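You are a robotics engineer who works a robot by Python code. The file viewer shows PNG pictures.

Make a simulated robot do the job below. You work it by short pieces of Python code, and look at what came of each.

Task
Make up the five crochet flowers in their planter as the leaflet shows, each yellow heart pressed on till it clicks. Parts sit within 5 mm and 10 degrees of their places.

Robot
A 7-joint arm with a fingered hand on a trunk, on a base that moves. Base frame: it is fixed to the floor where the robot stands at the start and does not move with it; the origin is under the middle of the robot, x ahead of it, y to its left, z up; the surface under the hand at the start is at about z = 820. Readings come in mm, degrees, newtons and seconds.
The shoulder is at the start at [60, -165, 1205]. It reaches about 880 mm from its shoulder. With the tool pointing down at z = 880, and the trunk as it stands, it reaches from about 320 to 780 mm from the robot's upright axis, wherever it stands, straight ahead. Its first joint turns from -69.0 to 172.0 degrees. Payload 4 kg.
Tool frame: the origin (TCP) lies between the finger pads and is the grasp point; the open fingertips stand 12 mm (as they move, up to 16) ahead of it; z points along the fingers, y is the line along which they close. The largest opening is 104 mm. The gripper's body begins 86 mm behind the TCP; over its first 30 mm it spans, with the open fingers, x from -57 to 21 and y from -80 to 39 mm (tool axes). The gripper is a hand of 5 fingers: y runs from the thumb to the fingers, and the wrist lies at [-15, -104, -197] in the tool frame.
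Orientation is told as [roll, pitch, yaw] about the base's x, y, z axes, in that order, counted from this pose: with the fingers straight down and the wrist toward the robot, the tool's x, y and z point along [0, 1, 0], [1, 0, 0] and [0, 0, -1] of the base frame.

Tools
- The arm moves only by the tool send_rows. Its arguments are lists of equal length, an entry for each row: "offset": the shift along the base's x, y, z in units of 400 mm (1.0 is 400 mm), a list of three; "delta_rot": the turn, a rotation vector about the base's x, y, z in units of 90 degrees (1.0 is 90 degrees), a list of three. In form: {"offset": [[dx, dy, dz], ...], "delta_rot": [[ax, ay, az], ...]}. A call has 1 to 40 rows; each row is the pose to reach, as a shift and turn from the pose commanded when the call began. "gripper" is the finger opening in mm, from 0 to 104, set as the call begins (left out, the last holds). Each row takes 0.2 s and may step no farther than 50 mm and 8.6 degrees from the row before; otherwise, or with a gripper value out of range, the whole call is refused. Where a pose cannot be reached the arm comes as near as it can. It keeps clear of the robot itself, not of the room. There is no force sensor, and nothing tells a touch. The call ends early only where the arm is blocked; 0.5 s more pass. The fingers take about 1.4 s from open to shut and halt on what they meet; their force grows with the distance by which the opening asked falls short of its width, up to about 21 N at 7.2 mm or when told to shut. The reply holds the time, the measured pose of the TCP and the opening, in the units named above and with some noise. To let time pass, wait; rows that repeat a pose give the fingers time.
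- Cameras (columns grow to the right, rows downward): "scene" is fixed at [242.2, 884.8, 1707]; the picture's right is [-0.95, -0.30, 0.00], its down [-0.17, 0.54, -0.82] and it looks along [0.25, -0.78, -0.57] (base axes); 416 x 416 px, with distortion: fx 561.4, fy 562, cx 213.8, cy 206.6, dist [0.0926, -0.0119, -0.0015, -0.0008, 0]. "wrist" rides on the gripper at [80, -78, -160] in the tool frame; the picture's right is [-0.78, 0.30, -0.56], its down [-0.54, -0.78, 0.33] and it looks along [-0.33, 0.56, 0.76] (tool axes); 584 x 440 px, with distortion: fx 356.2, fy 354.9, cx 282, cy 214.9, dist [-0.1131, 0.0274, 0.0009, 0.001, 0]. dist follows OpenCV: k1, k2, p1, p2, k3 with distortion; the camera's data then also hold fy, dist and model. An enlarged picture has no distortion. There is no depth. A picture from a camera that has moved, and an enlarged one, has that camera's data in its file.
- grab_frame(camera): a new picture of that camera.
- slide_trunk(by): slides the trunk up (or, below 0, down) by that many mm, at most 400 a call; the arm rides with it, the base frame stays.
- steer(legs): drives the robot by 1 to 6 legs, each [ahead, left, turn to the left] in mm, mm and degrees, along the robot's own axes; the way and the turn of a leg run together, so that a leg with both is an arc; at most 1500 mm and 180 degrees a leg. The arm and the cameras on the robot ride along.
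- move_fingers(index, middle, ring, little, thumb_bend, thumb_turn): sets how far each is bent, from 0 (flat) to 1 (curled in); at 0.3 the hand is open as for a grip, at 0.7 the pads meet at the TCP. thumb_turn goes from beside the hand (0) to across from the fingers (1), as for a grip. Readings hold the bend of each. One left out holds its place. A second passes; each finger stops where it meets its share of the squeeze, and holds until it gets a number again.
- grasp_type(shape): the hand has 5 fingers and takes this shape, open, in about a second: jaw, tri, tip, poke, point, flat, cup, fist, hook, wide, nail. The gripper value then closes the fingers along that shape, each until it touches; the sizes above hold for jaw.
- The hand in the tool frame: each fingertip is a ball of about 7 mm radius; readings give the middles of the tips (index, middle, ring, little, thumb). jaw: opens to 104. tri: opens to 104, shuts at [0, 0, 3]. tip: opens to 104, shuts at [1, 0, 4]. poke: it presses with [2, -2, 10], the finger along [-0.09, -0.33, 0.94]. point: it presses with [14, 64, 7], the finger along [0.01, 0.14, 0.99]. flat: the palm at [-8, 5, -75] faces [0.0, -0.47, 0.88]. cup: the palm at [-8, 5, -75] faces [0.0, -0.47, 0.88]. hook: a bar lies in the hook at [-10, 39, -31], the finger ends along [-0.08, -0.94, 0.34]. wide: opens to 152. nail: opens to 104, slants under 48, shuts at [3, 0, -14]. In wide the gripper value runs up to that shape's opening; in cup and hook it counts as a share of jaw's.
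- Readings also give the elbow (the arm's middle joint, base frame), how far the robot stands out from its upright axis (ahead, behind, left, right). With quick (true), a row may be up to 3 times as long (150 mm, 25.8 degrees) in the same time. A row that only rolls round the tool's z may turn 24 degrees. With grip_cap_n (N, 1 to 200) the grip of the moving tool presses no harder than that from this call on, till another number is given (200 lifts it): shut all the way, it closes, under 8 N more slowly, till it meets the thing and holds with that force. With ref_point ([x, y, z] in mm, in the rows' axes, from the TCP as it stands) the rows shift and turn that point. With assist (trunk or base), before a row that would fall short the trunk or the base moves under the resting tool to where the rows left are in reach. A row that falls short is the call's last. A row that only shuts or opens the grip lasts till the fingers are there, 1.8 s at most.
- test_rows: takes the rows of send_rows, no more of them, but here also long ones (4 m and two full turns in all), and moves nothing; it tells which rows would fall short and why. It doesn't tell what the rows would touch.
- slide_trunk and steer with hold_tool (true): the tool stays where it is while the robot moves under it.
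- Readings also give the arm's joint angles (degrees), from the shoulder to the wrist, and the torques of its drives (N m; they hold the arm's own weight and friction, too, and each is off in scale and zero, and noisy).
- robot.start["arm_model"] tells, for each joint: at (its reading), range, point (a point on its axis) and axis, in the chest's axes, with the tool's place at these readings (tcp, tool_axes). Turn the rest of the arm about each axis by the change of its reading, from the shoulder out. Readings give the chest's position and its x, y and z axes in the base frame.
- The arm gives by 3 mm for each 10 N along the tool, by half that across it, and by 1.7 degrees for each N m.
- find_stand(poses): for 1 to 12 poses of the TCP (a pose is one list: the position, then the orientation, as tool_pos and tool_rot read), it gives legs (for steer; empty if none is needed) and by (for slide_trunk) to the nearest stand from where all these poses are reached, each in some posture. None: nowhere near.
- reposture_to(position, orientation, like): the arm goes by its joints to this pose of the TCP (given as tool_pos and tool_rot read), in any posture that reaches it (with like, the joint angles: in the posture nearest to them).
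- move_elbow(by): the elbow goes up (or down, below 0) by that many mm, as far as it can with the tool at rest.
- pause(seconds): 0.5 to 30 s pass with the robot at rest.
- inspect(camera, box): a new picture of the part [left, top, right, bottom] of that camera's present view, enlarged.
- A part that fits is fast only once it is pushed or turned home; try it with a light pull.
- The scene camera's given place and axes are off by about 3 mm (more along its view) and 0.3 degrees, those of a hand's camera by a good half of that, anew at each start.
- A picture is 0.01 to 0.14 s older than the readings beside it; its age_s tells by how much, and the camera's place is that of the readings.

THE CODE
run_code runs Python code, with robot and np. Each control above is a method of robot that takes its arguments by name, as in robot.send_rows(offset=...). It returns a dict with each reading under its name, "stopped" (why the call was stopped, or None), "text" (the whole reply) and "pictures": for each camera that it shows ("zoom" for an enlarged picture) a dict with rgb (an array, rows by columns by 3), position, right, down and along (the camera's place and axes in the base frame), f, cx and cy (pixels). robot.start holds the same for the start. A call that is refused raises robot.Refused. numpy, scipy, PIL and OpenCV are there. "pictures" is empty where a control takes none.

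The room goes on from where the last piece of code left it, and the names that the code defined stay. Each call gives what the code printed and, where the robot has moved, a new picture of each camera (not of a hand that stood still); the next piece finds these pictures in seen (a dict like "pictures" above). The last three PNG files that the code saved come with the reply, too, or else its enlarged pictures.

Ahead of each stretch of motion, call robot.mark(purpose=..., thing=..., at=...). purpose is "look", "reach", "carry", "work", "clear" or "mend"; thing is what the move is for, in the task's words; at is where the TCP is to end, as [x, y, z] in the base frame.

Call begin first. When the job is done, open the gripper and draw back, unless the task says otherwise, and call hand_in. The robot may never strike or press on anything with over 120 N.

Request:
begin()

```text
The code runs in /workdir/runs/start0.
t: 0.0
tool_pos: [617.1, -108.5, 1140.4]
tool_rot: [0.0, 0.2, 0.0]
width: 103.8
shape: jaw
bend: [0.3, 0.3, 0.3, 0.3, 0.3, 0.97]
fingertips: [[6.6, 58.0, 2.0], [-11.5, 58.8, 4.6], [-28.0, 59.1, 0.1], [-44.1, 56.8, -19.2], [0.4, -59.0, 2.4]]
joint angles: [87.6, 37.3, -63.2, 96.3, -120.3, 93.4, -129.4]
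joint torques: [18.94, 0.69, 6.29, 0.34, -0.69, -0.52, -0.05]
elbow: [338.3, -357.1, 1203.0]
trunk travel left (down, up): [-700.0, 210.0]
robot x, y, heading: [2.4, -1.6, 0.1]
stands out: [693.0, 240.0, 240.0, 438.0]
chest position: [3.2, -2.7, 1204.3]
chest axes: [[1.0, 0.0, -0.003], [0.0, 1.0, 0.0024], [0.003, -0.0024, 1.0]]
at 0 s; pictures: scene, wrist
```

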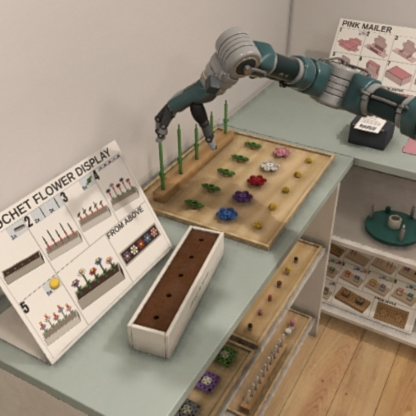

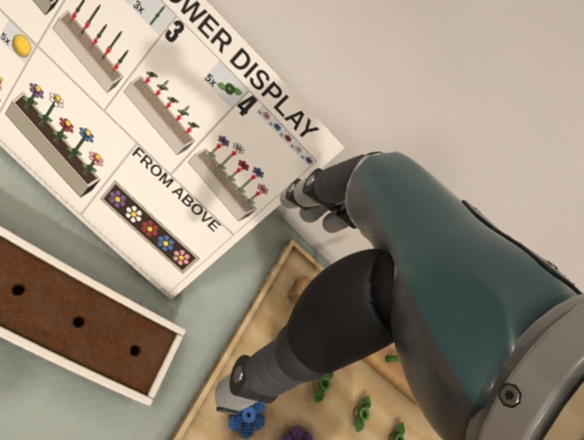

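```python
import numpy as np, cv2
from PIL import Image
print(robot.start.keys())
for k,v in robot.start['pictures'].items():
    print(k,{a:b for a,b in v.items() if a!='rgb'})
print(robot.start['arm_model'])
r=robot.inspect(camera='scene',box=[0,130,180,370]); Image.fromarray(r['pictures']['zoom']['rgb']).save('a.png')
print(r['pictures']['zoom']['rgb'].shape, {a:b for a,b in r['pictures']['zoom'].items() if a!='rgb'})
r=robot.inspect(camera='wrist',box=[0,0,350,300]); Image.fromarray(r['pictures']['zoom']['rgb']).save('b.png')
r=robot.inspect(camera='scene',box=[140,90,340,260]); Image.fromarray(r['pictures']['zoom']['rgb']).save('c.png')
```

```text
dict_keys(['stopped', 'text', 't', 'tool_pos', 'tool_rot', 'width', 'shape', 'bend', 'fingertips', 'joint angles', 'joint torques', 'elbow', 'trunk travel left (down, up)', 'robot x, y, heading', 'stands out', 'chest position', 'chest axes', 'pictures', 'arm_model'])
scene {'position': array([ 242.2,  884.8, 1707. ]), 'right': array([-0.9535, -0.3013,  0.    ]), 'down': array([-0.1715,  0.5427, -0.8222]), 'along': array([ 0.2477, -0.784 , -0.5692]), 'f': 561.4, 'cx': 213.8, 'cy': 206.6, 'fy': 562.0, 'dist': array([ 0.0926, -0.0119, -0.0015, -0.0008,  0.    ]), 'model': 'radial', 'age_s': 0.029}
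wrist {'position': array([ 538.9,  -27.8, 1301.4]), 'right': array([ 0.2973, -0.7766,  0.5555]), 'down': array([-0.777 , -0.5348, -0.3318]), 'along': array([ 0.5549, -0.333 , -0.7624]), 'f': 356.2, 'cx': 282.0, 'cy': 214.9, 'fy': 354.9, 'dist': array([-0.1131,  0.0274,  0.0009,  0.001 ,  0.    ]), 'model': 'radial', 'age_s': 0.036}
{'at': [87.62, 37.28, -63.23, 96.3, -120.26, 93.43, -129.36], 'range': [[-66.0, 170.0], [-23.0, 147.0], [-147.0, 147.0], [2.0, 144.0], [-164.0, 164.0], [-115.0, 115.0], [-172.0, 172.0]], 'point': [[56.4, -92.1, 0.3], [56.4, -162.1, 0.5], [137.5, -223.9, -2.5], [337.9, -353.9, -0.9], [402.7, -285.1, 43.3], [504.4, -116.8, 136.5], [537.7, -116.9, 92.7]], 'axis': [[0.0, -1.0, 0.0024], [-0.0386, -0.0024, -0.9993], [0.7951, -0.6058, -0.0292], [-0.2382, -0.3563, 0.9035], [0.4671, 0.7736, 0.4282], [-0.6155, 0.6321, -0.4707], [0.6058, -0.0027, -0.7956]], 'slides': [False, False, False, False, False, False, False], 'tcp': [609.8, -102.5, -60.3], 'tool_axes': [[-0.0005, 1.0, -0.0037], [1.0, 0.0005, 0.005], [0.005, -0.0037, -1.0]]}
(416, 416, 3) {'position': array([ 242.2,  884.8, 1707. ]), 'right': array([-0.9535, -0.3013,  0.    ]), 'down': array([-0.1715,  0.5427, -0.8222]), 'along': array([ 0.2477, -0.784 , -0.5692]), 'f': 979.2, 'cx': 370.5, 'cy': 133.0, 'age_s': 0.029}
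at 0 s; pictures: a.png, b.png, c.png
```

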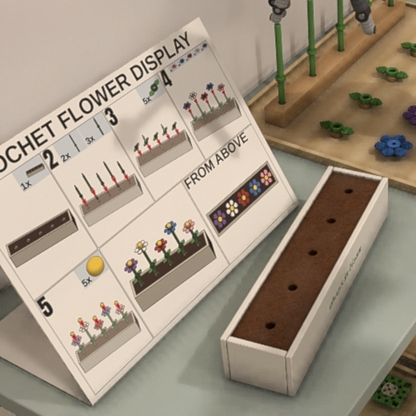

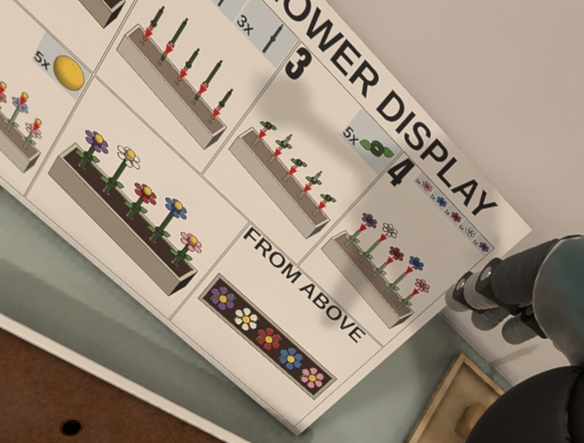

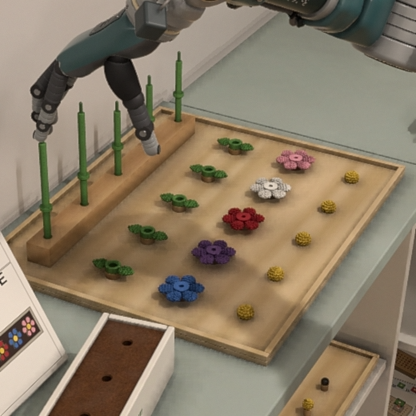

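```python
def zoom(cam,box,name=None,scale=2):
    r=robot.inspect(camera=cam,box=list(box)); p=r['pictures']['zoom']
    if name:
        im=Image.fromarray(p['rgb']); 
        if scale!=1: im=im.resize((int(im.width*scale),int(im.height*scale)),Image.LANCZOS)
        im.save(name)
    return p
zoom('wrist',[0,20,140,150],'a.png')
zoom('wrist',[40,0,200,110],'b.png')
zoom('scene',[0,170,100,270],'c.png')
```

```text
at 0 s; pictures: a.png, b.png, c.png
```

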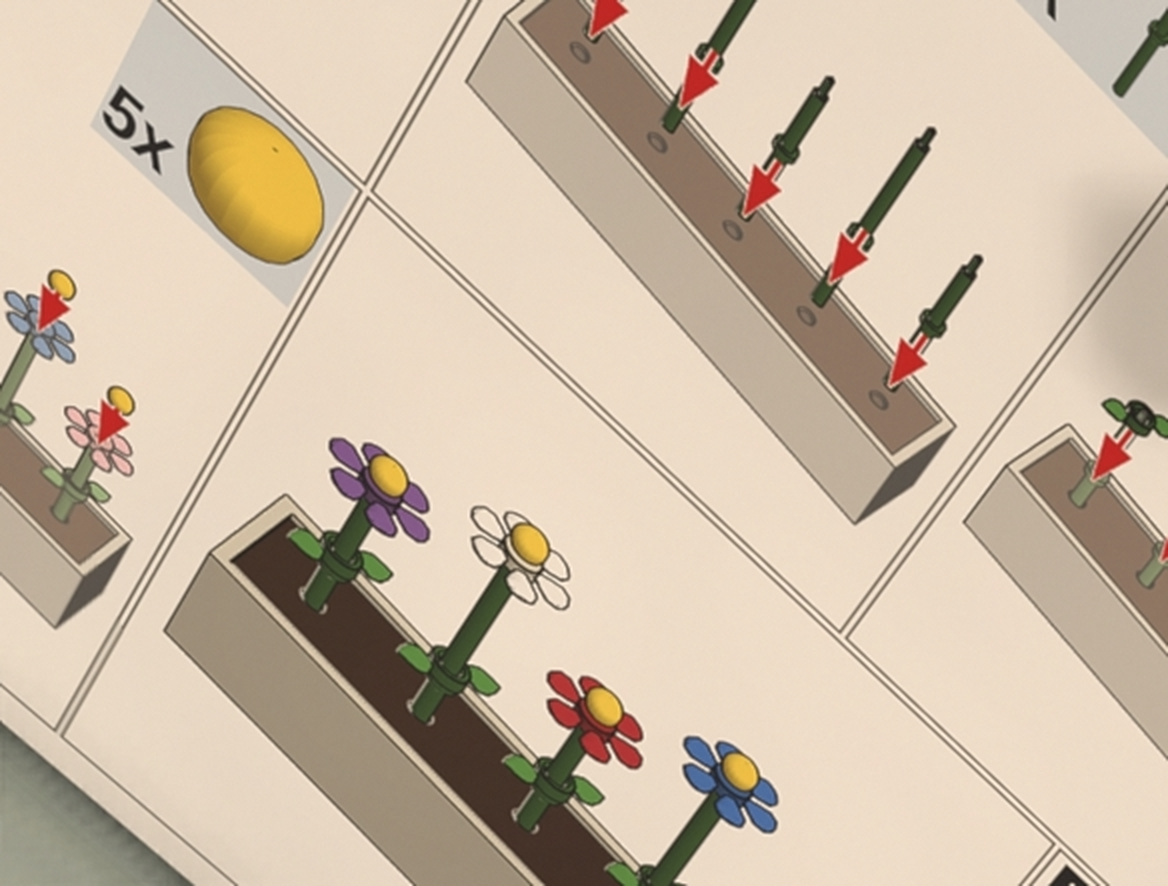

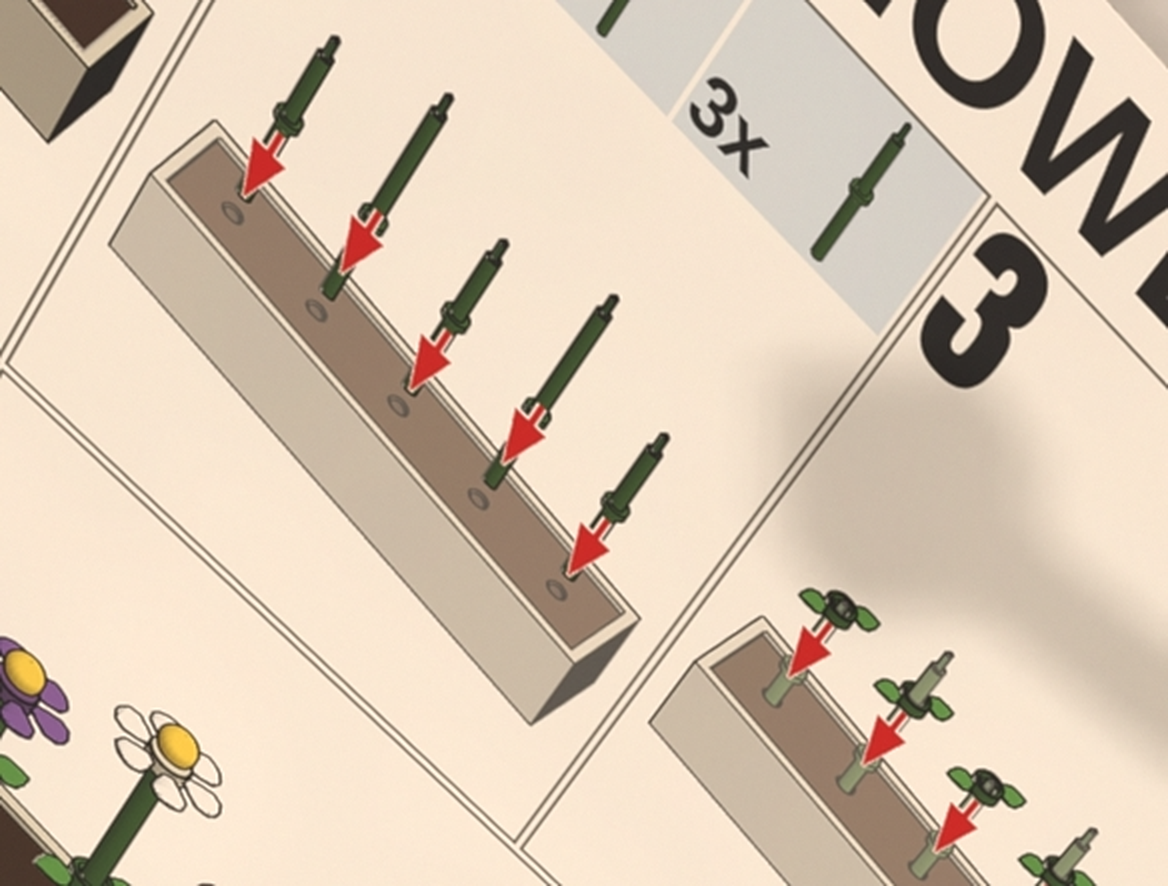

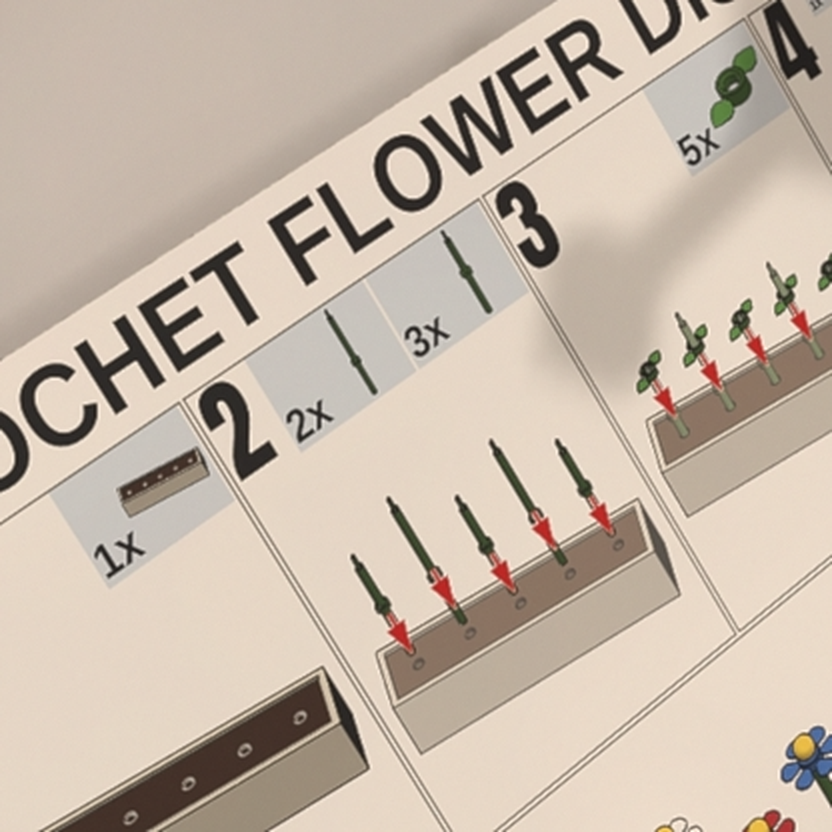

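```python
zoom('wrist',[0,65,115,200],'a.png')
zoom('wrist',[90,140,230,280],'b.png')
zoom('wrist',[120,50,320,230],'c.png')
```

```text
at 0 s; pictures: a.png, b.png, c.png
```

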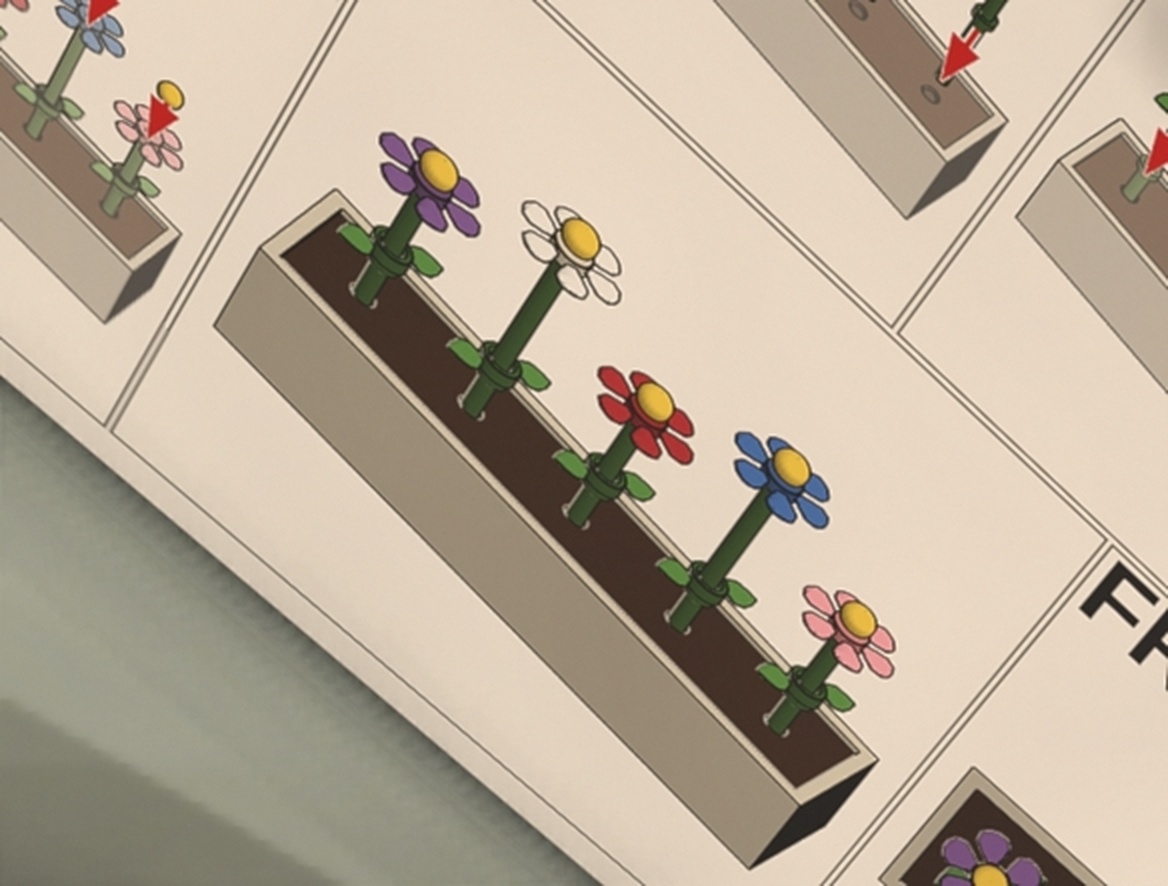

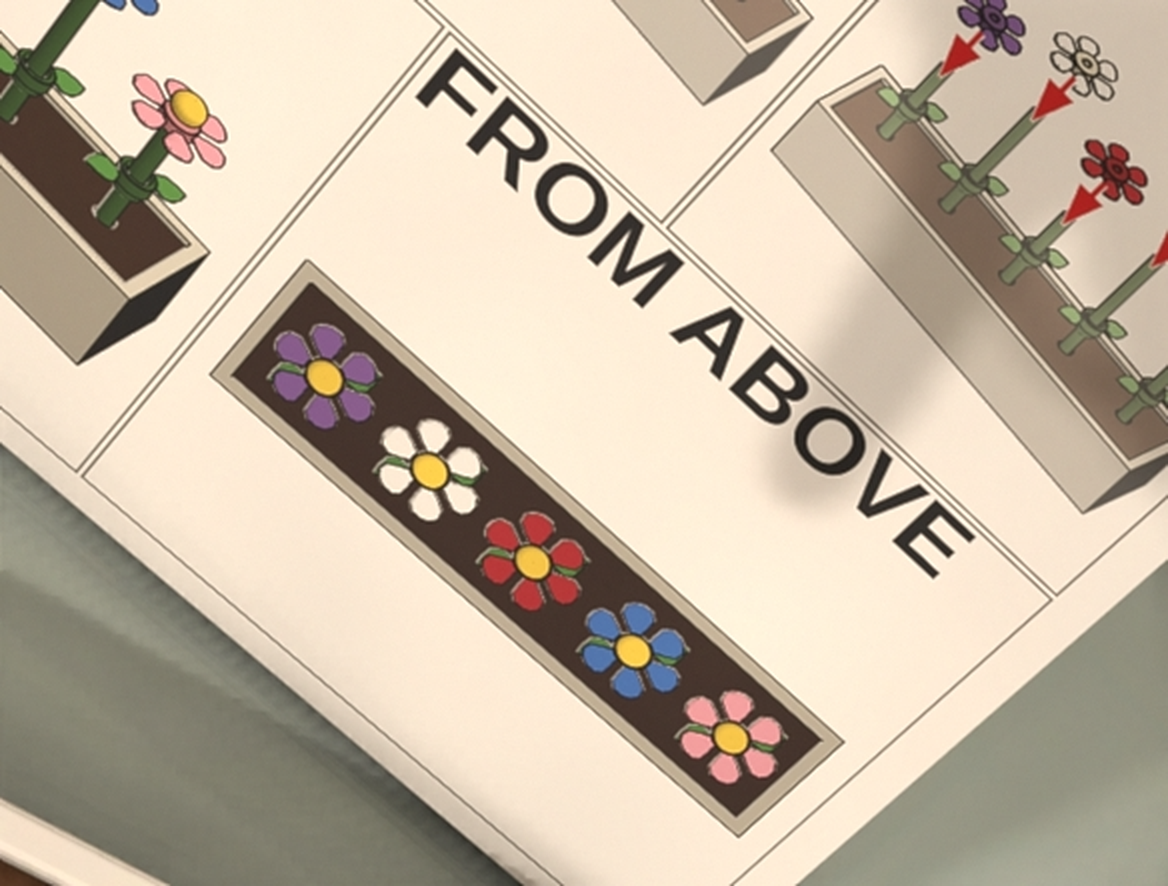

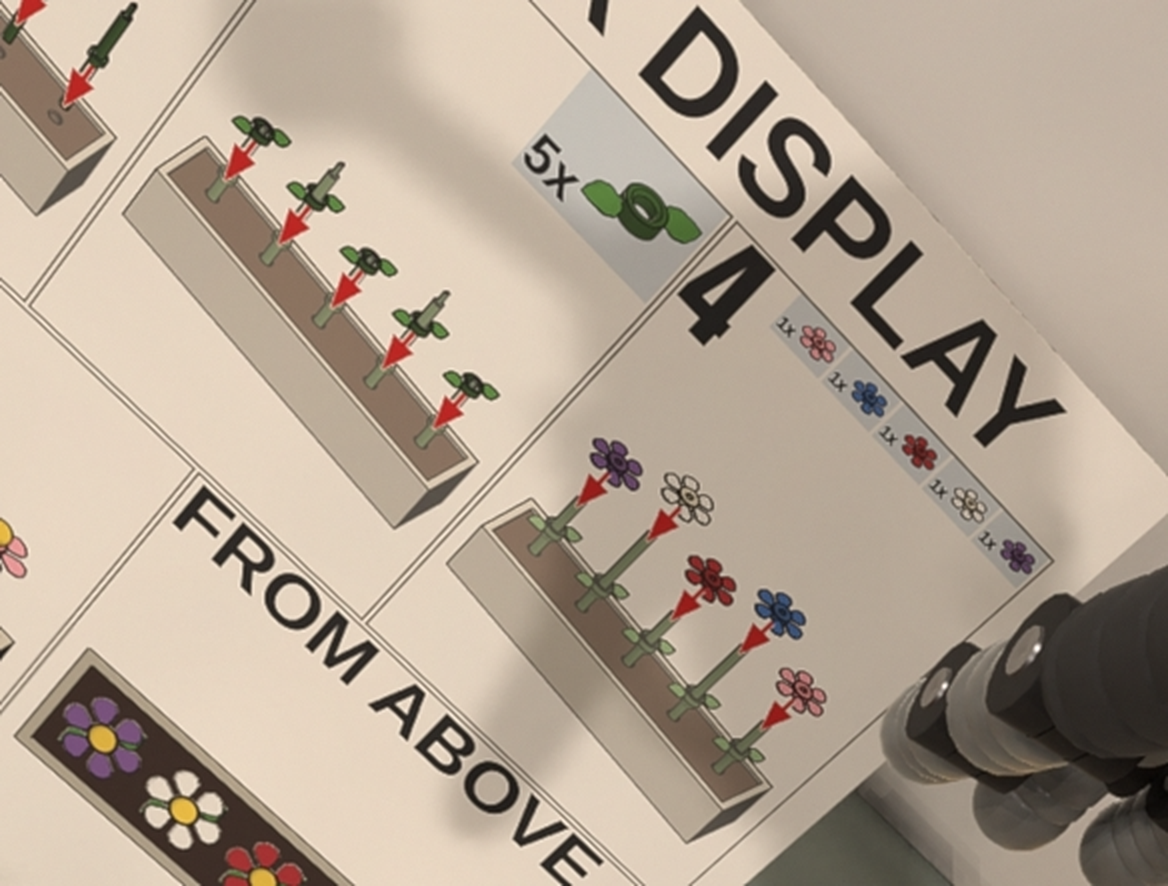

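```python
Z={}
Z['s_stems']=zoom('scene',[145,95,245,215],'a.png',2.5)
Z['s_parts1']=zoom('scene',[175,160,290,245],'b.png',2.5)
Z['s_parts2']=zoom('scene',[220,130,325,210],'c.png',2.5)
```

```text
at 0 s; pictures: a.png, b.png, c.png
```

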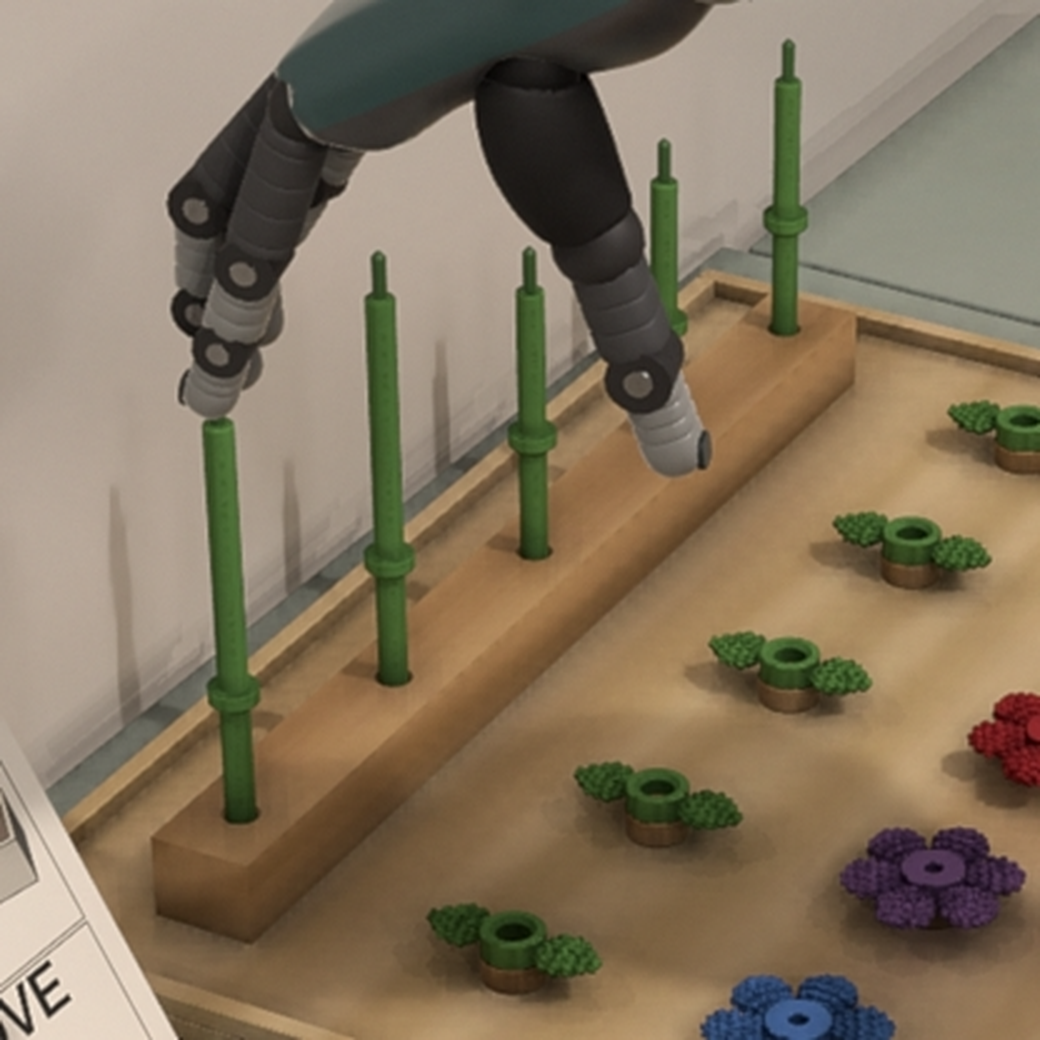

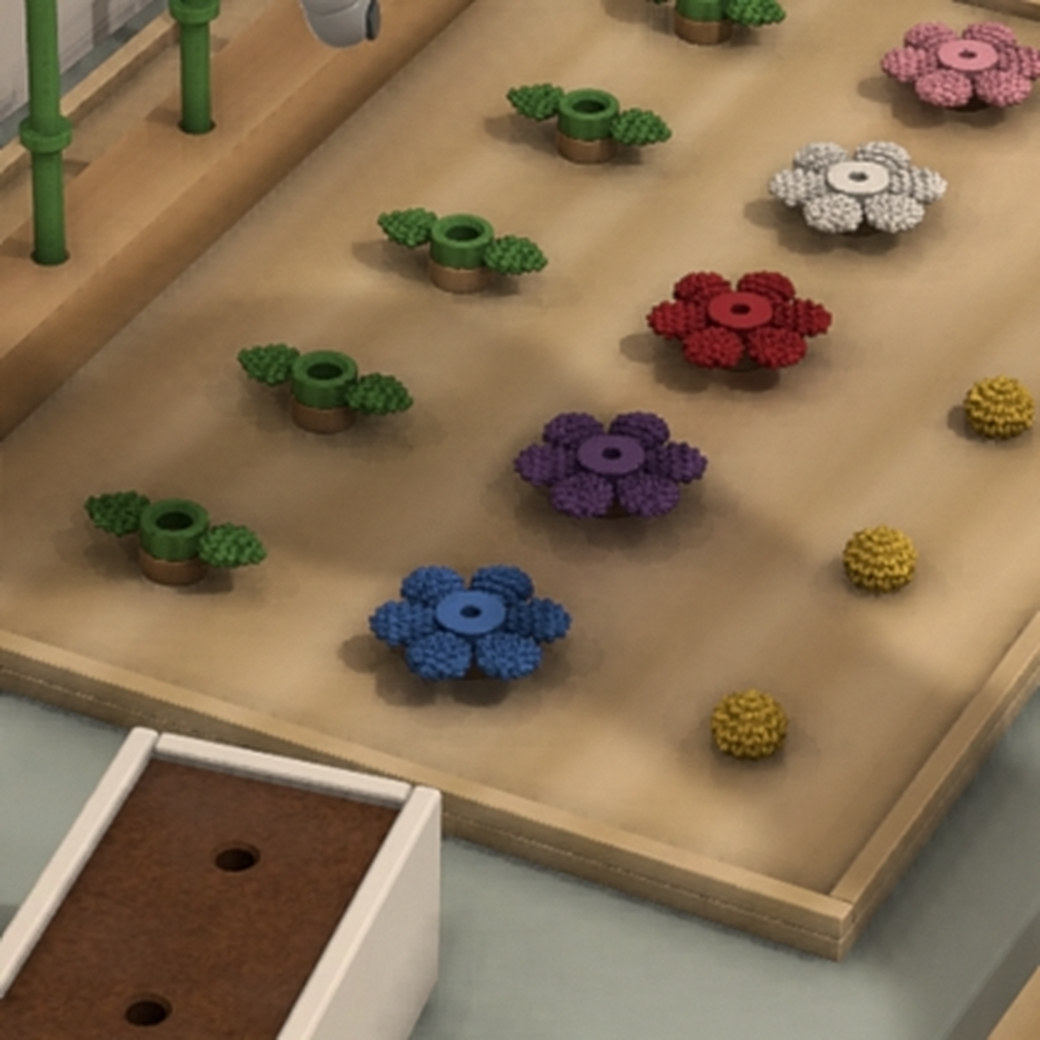

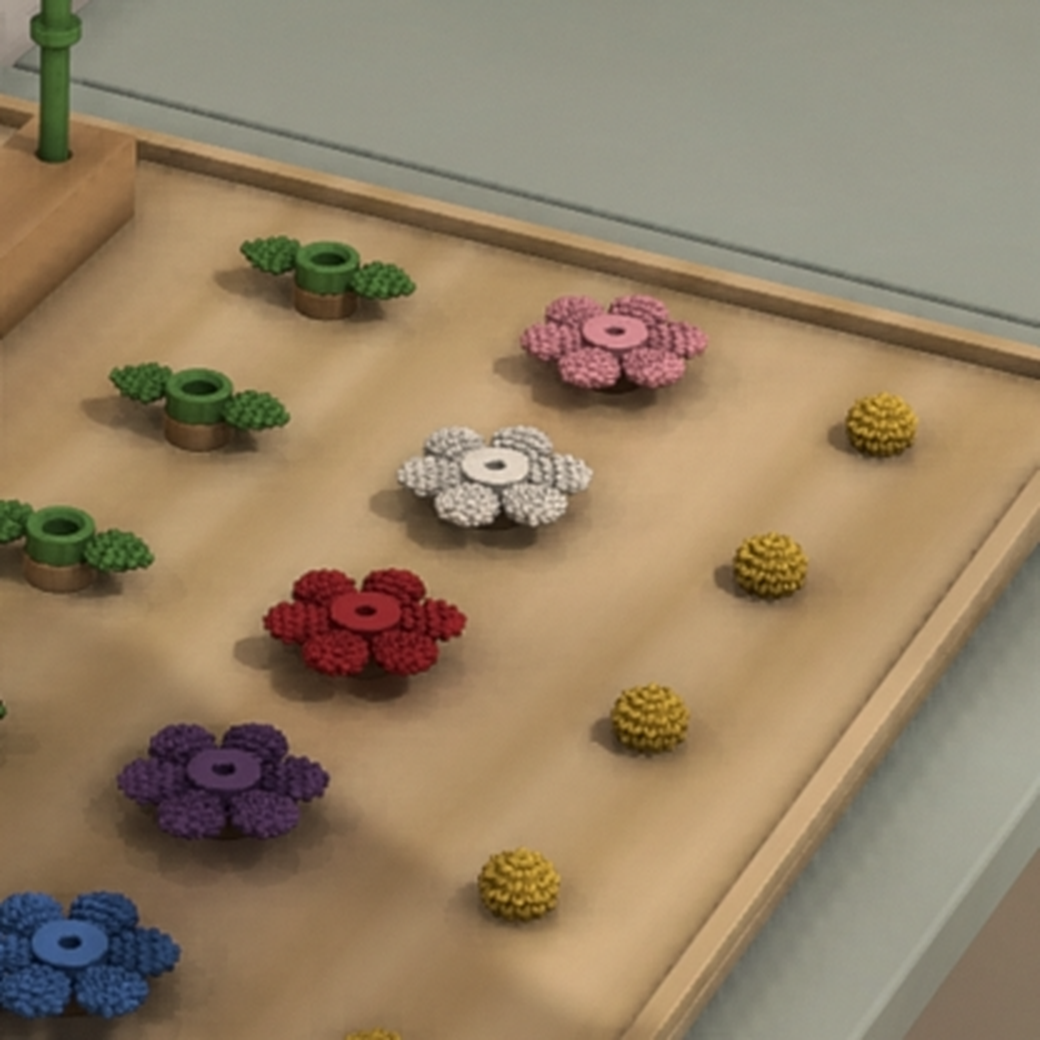

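```python
Z['s_pl']=zoom('scene',[110,220,250,365],'a.png',2.5)
Z['w_pl']=zoom('wrist',[0,220,200,420],'b.png',2)
Z['w_parts']=zoom('wrist',[200,320,420,440],'c.png',2)
```

```text
at 0 s; pictures: a.png, b.png, c.png
```

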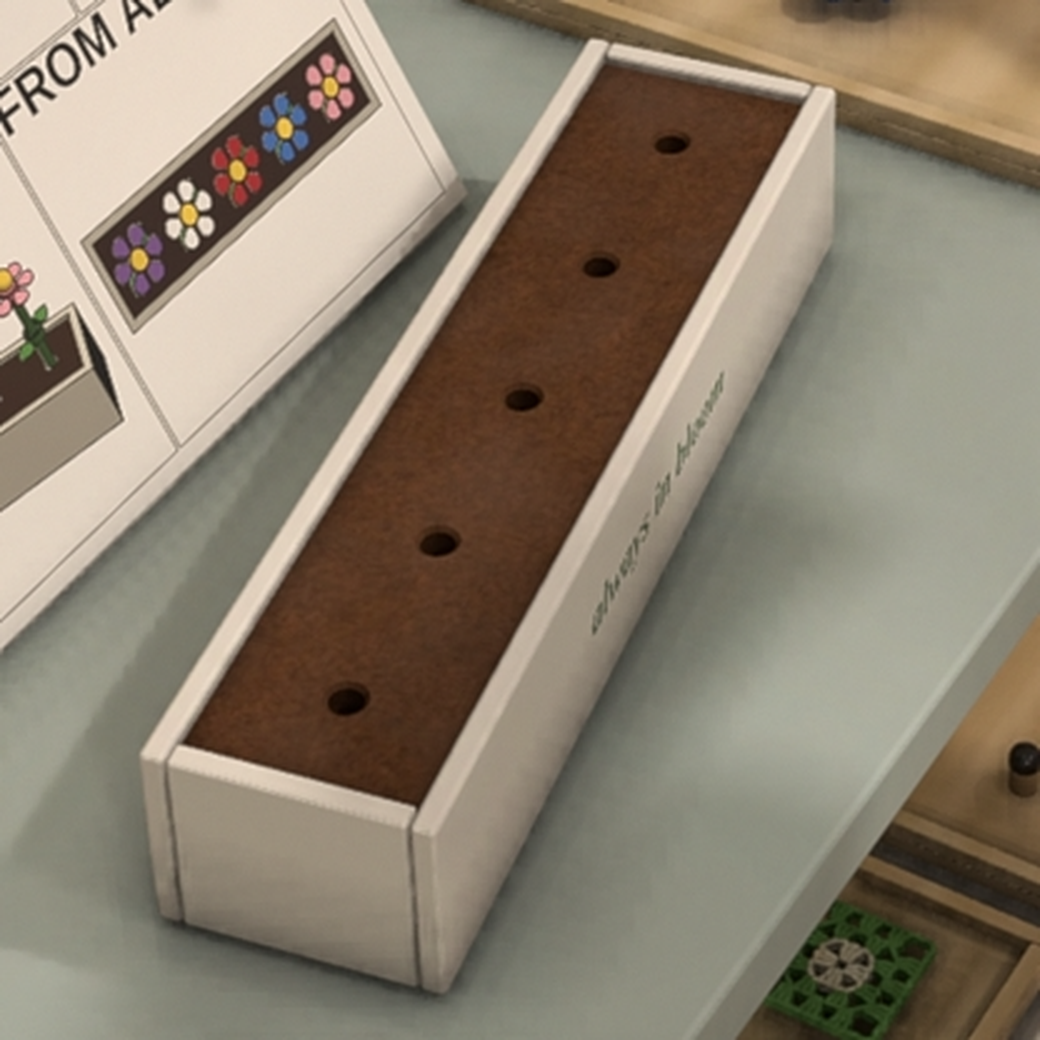

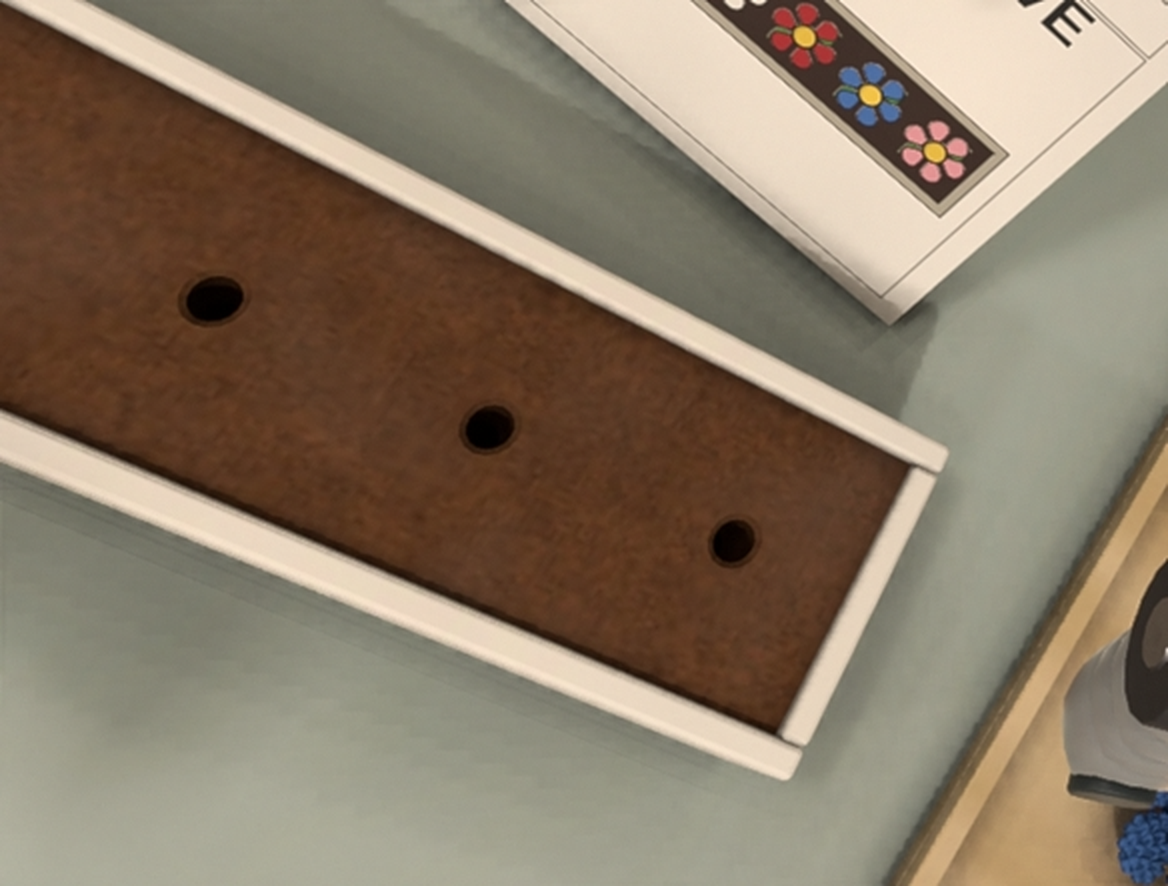

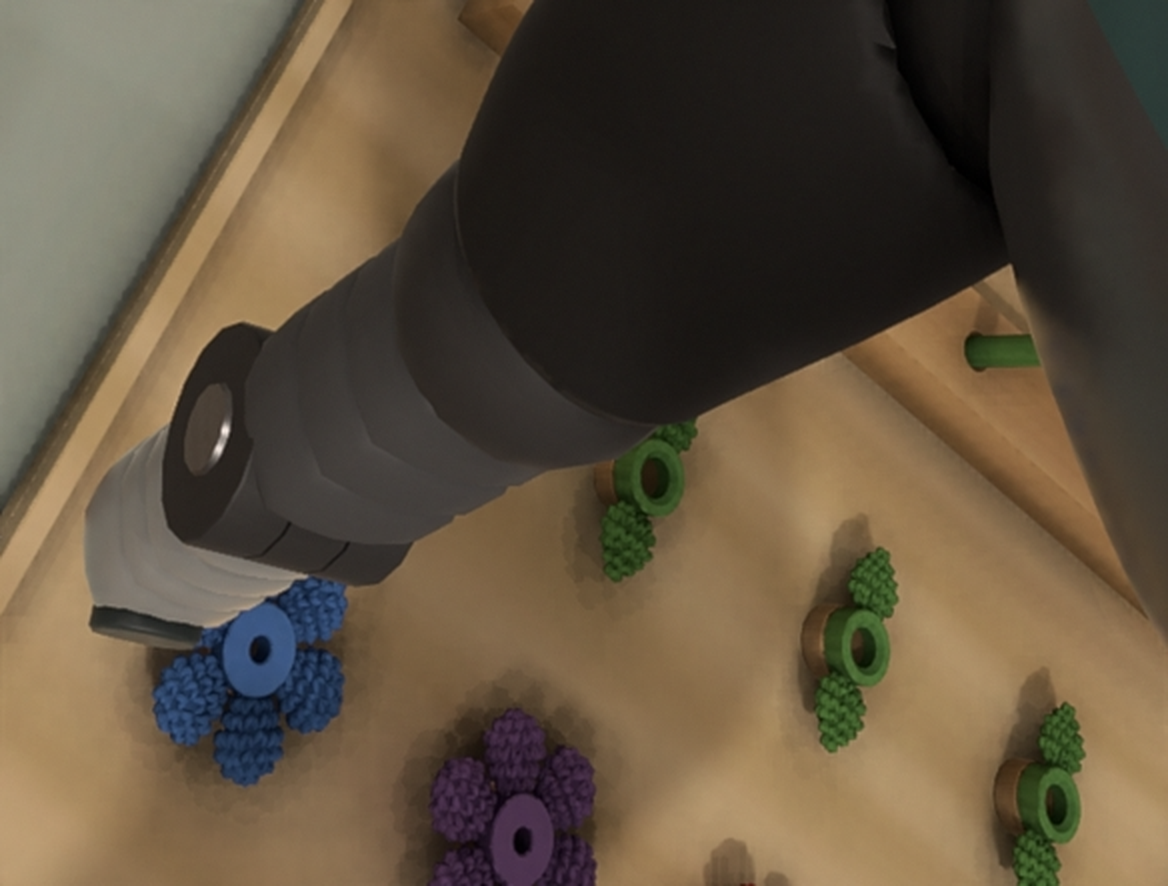

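```python
from scipy.spatial.transform import Rotation as Rot
from scipy.optimize import least_squares
np.set_printoptions(precision=2,suppress=True,linewidth=160)
def axes(p):
    M=np.array([p['right'],p['down'],p['along']],float); U,S,Vt=np.linalg.svd(M); return U@Vt
def ray(p,uv,s=1):
    u=(uv[0]+0.5)/s-0.5; v=(uv[1]+0.5)/s-0.5
    fy=p.get('fy',p['f'])
    if p.get('dist') is not None:
        K=np.array([[p['f'],0,p['cx']],[0,fy,p['cy']],[0,0,1.]])
        x,y=cv2.undistortPoints(np.array([[[u,v]]],float),K,np.array(p['dist'],float))[0,0]
    else: x=(u-p['cx'])/p['f']; y=(v-p['cy'])/fy
    d=axes(p).T@np.array([x,y,1.]); return np.array(p['position'],float),d/np.linalg.norm(d)
def proj(p,X,s=1):
    X=np.atleast_2d(np.array(X,float)); c=(X-p['position'])@axes(p).T
    x=c[:,0]/c[:,2]; y=c[:,1]/c[:,2]
    if p.get('dist') is not None:
        k1,k2,p1,p2,k3=p['dist']; r2=x*x+y*y; f=1+k1*r2+k2*r2**2+k3*r2**3
        x,y=x*f+2*p1*x*y+p2*(r2+2*x*x), y*f+p1*(r2+2*y*y)+2*p2*x*y
    uv=np.stack([p['cx']+p['f']*x,p['cy']+p.get('fy',p['f'])*y],1)
    return ((uv+0.5)*s-0.5).squeeze()
def onz(p,uv,z,s=1):
    o,d=ray(p,uv,s); return o+d*(z-o[2])/d[2]
def tri(rays):
    A=np.zeros((3,3));b=np.zeros(3)
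    for o,d in rays:
        P=np.eye(3)-np.outer(d,d);A+=P;b+=P@o
    X=np.linalg.solve(A,b)
    return X,[round(float(np.linalg.norm((np.eye(3)-np.outer(d,d))@(X-o))),2) for o,d in rays]
for a,b in [((671,144),(734,542)),((600,267),(488,429)),((523,399),(214,301))]:
    print('hole',tri([ray(Z['s_pl'],a,2.5),ray(Z['w_pl'],b,2)]))
for a,b in [((591,39),(948,452)),((835,90),(793,779))]:
    print('corner',tri([ray(Z['s_pl'],a,2.5),ray(Z['w_pl'],b,2)]))
for n,a,b in [('blue',(470,611),(260,650)),('purple',(611,453),(523,841)),('leaf2',(324,370),(658,477)),('leaf3',(461,233),(865,647)),('leaf4',(588,105),(1057,804))]:
    print(n,tri([ray(Z['s_parts1'],a,2.5),ray(Z['w_parts'],b,2)]))
print('stem3 base',tri([ray(Z['s_stems'],(535,551),2.5),ray(Z['w_parts'],(976,350),2)]))
```

```text
hole (array([ 584.9 , -105.37,  886.08]), [1.91, 1.91])
hole (array([586.15, -39.62, 885.68]), [2.09, 2.09])
hole (array([587.71,  25.59, 885.23]), [2.21, 2.21])
corner (array([ 626.68, -145.69,  890.74]), [2.08, 2.08])
corner (array([ 541.39, -145.59,  889.35]), [1.51, 1.51])
blue (array([ 572.81, -282.  ,  849.15]), [1.63, 1.63])
purple (array([ 555.48, -373.77,  850.15]), [1.23, 1.23])
leaf2 (array([ 653.23, -392.39,  849.63]), [1.4, 1.4])
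leaf3 (array([ 635.35, -482.06,  851.61]), [1.22, 1.22])
leaf4 (array([ 617.23, -569.6 ,  855.05]), [0.65, 0.65])
stem3 base (array([ 731.16, -497.01,  866.77]), [1.21, 1.21])
at 0 s; pictures: none, as the robot has not moved
```

```python
for uv in [(671,144),(600,267),(523,399),(439,542),(348,700)]: print('hole',onz(Z['s_pl'],uv,885.5,2.5))
for uv in [(591,39),(835,90),(436,833),(141,757)]: print('corner',onz(Z['s_pl'],uv,890,2.5))
def height(p,uv,xy,s):
    o,d=ray(p,uv,s); t=np.dot(np.array(xy)-o[:2],d[:2])/np.dot(d[:2],d[:2]); return o+t*d
print('pl bottom',height(Z['s_pl'],(445,993),onz(Z['s_pl'],(436,833),890,2.5)[:2],2.5))
for base,col,sh,top in [((241,815),(233,688),(218,425),None),((394,678),(389,556),(380,296),(378,252)),((535,551),(532,431),(530,290),(529,247)),((785,329),(785,213),(788,80),(788,39))]:
    B=onz(Z['s_stems'],base,864,2.5); print('stem',B,[height(Z['s_stems'],u,B[:2],2.5) for u in (col,sh,top) if u])
for uv in [(174,517),(324,370),(461,233),(588,105)]: print('leaf',onz(Z['s_parts1'],uv,849,2.5))
print('leaf',onz(Z['s_parts2'],(327,257),849,2.5))
for uv in [(70,942),(224,769),(365,610),(495,465),(615,331)]: print('blossom',onz(Z['s_parts2'],uv,849,2.5))
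print('heart',onz(Z['s_parts1'],(749,724),836,2.5))
for uv in [(519,884),(650,718),(770,566),(881,425)]: print('heart',onz(Z['s_parts2'],uv,836,2.5))
# rectify top view
p=zoom('wrist',[100,175,205,280]); im=cv2.resize(p['rgb'],None,fx=2,fy=2,interpolation=cv2.INTER_CUBIC); Image.fromarray(im).save('a.png')
Z['lf']=p
zoom('scene',[0,0,416,416],'b.png',2)
```

```text
hole [ 587.   -105.62  885.5 ]
hole [588.31 -39.47 885.5 ]
hole [589.84  26.11 885.5 ]
hole [591.53  91.54 885.5 ]
hole [592.75 157.65 885.5 ]
corner [ 629.15 -146.4   890.  ]
corner [ 542.5  -144.06  890.  ]
corner [550.07 199.49 890.  ]
corner [636.3 198.2 890. ]
pl bottom [550.48 199.67 826.55]
stem [ 768.43 -314.84  864.  ] [array([ 768.49, -314.81,  911.13]), array([ 768.18, -314.95, 1003.7 ])]
stem [ 751.18 -407.82  864.  ] [array([ 751.24, -407.79,  910.44]), array([ 750.88, -407.94, 1004.51]), array([ 750.96, -407.91, 1019.81])]
stem [ 734.04 -501.59  864.  ] [array([ 734.24, -501.52,  910.85]), array([ 733.99, -501.61,  964.04]), array([ 734.03, -501.59,  979.88])]
stem [ 699.03 -686.73  864.  ] [array([ 699.57, -686.57,  911.58]), array([ 699.13, -686.7 ,  964.43]), array([ 699.31, -686.65,  980.36])]
leaf [ 672.74 -301.36  849.  ]
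leaf [ 654.84 -392.82  849.  ]
leaf [ 637.54 -485.37  849.  ]
leaf [ 620.31 -579.21  849.  ]
leaf [ 603.1  -672.78  849.  ]
blossom [ 574.02 -281.25  849.  ]
blossom [ 556.71 -374.1   849.  ]
blossom [ 539.49 -467.28  849.  ]
blossom [ 521.99 -559.89  849.  ]
blossom [ 504.5  -652.66  849.  ]
heart [ 486.95 -269.21  836.  ]
heart [ 469.46 -362.4   836.  ]
heart [ 452.04 -455.5   836.  ]
heart [ 434.64 -548.39  836.  ]
heart [ 417.2  -641.94  836.  ]
at 0 s; pictures: a.png, b.png
```

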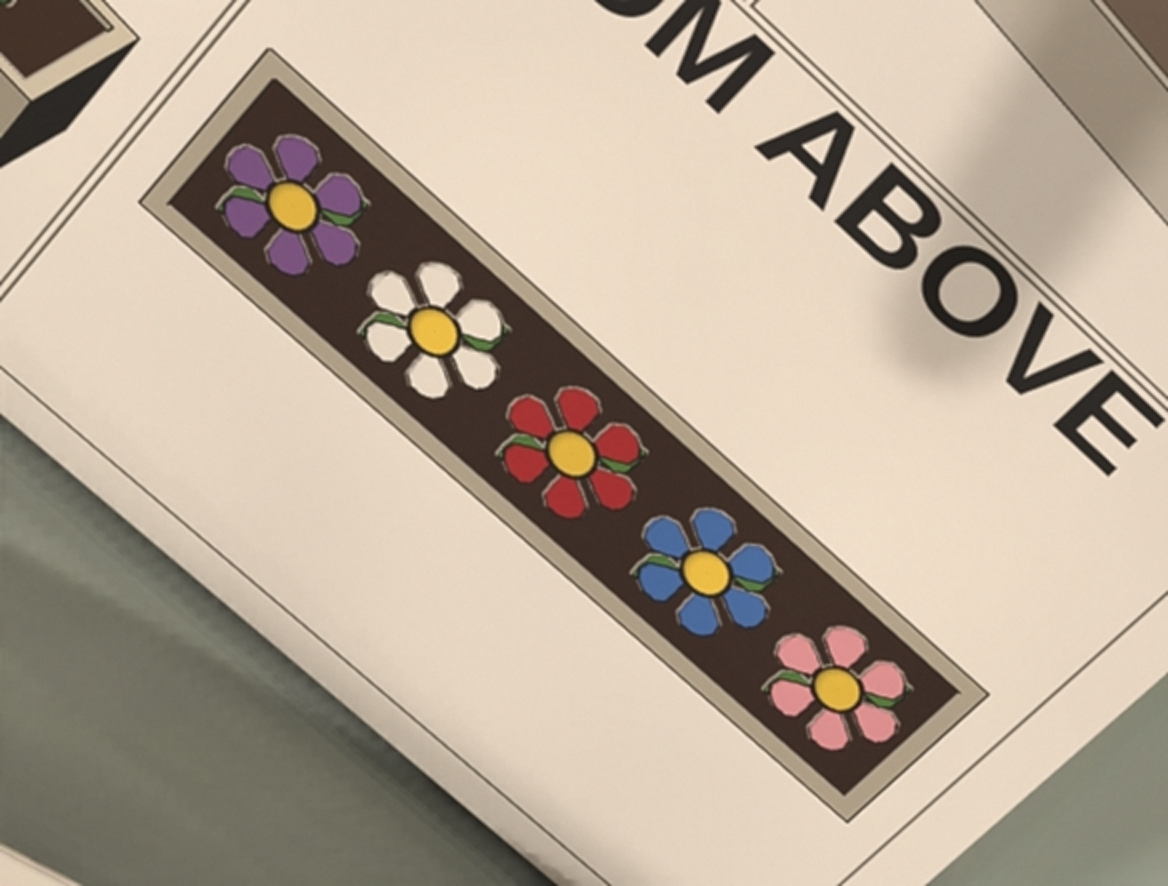

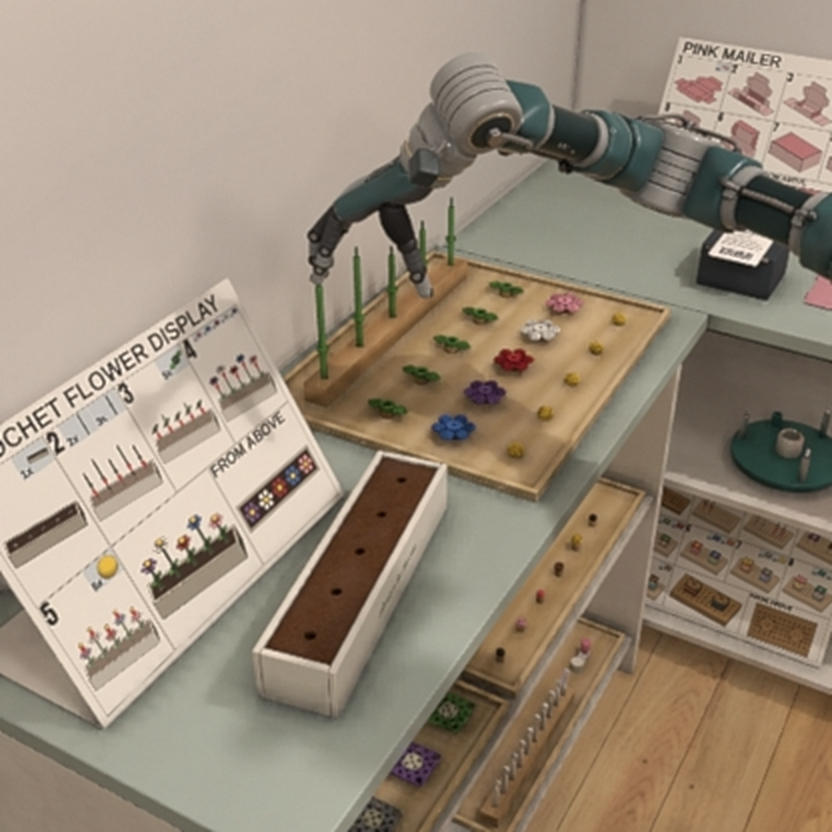

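```python
src=np.float32([(269,48),(989,694),(847,821),(139,201)]); L,W=344,86; s=3.4
dst=np.float32([(0,0),(L,0),(L,W),(0,W)])*s+10
H=cv2.getPerspectiveTransform(src,dst); out=cv2.warpPerspective(im,H,(int(L*s)+20,int(W*s)+20),flags=cv2.INTER_CUBIC); Image.fromarray(out).save('a.png')
zoom('scene',[190,165,235,210],'b.png',2)
zoom('scene',[210,195,275,240],'c.png',2)
```

```text
at 0 s; pictures: a.png, b.png, c.png
```

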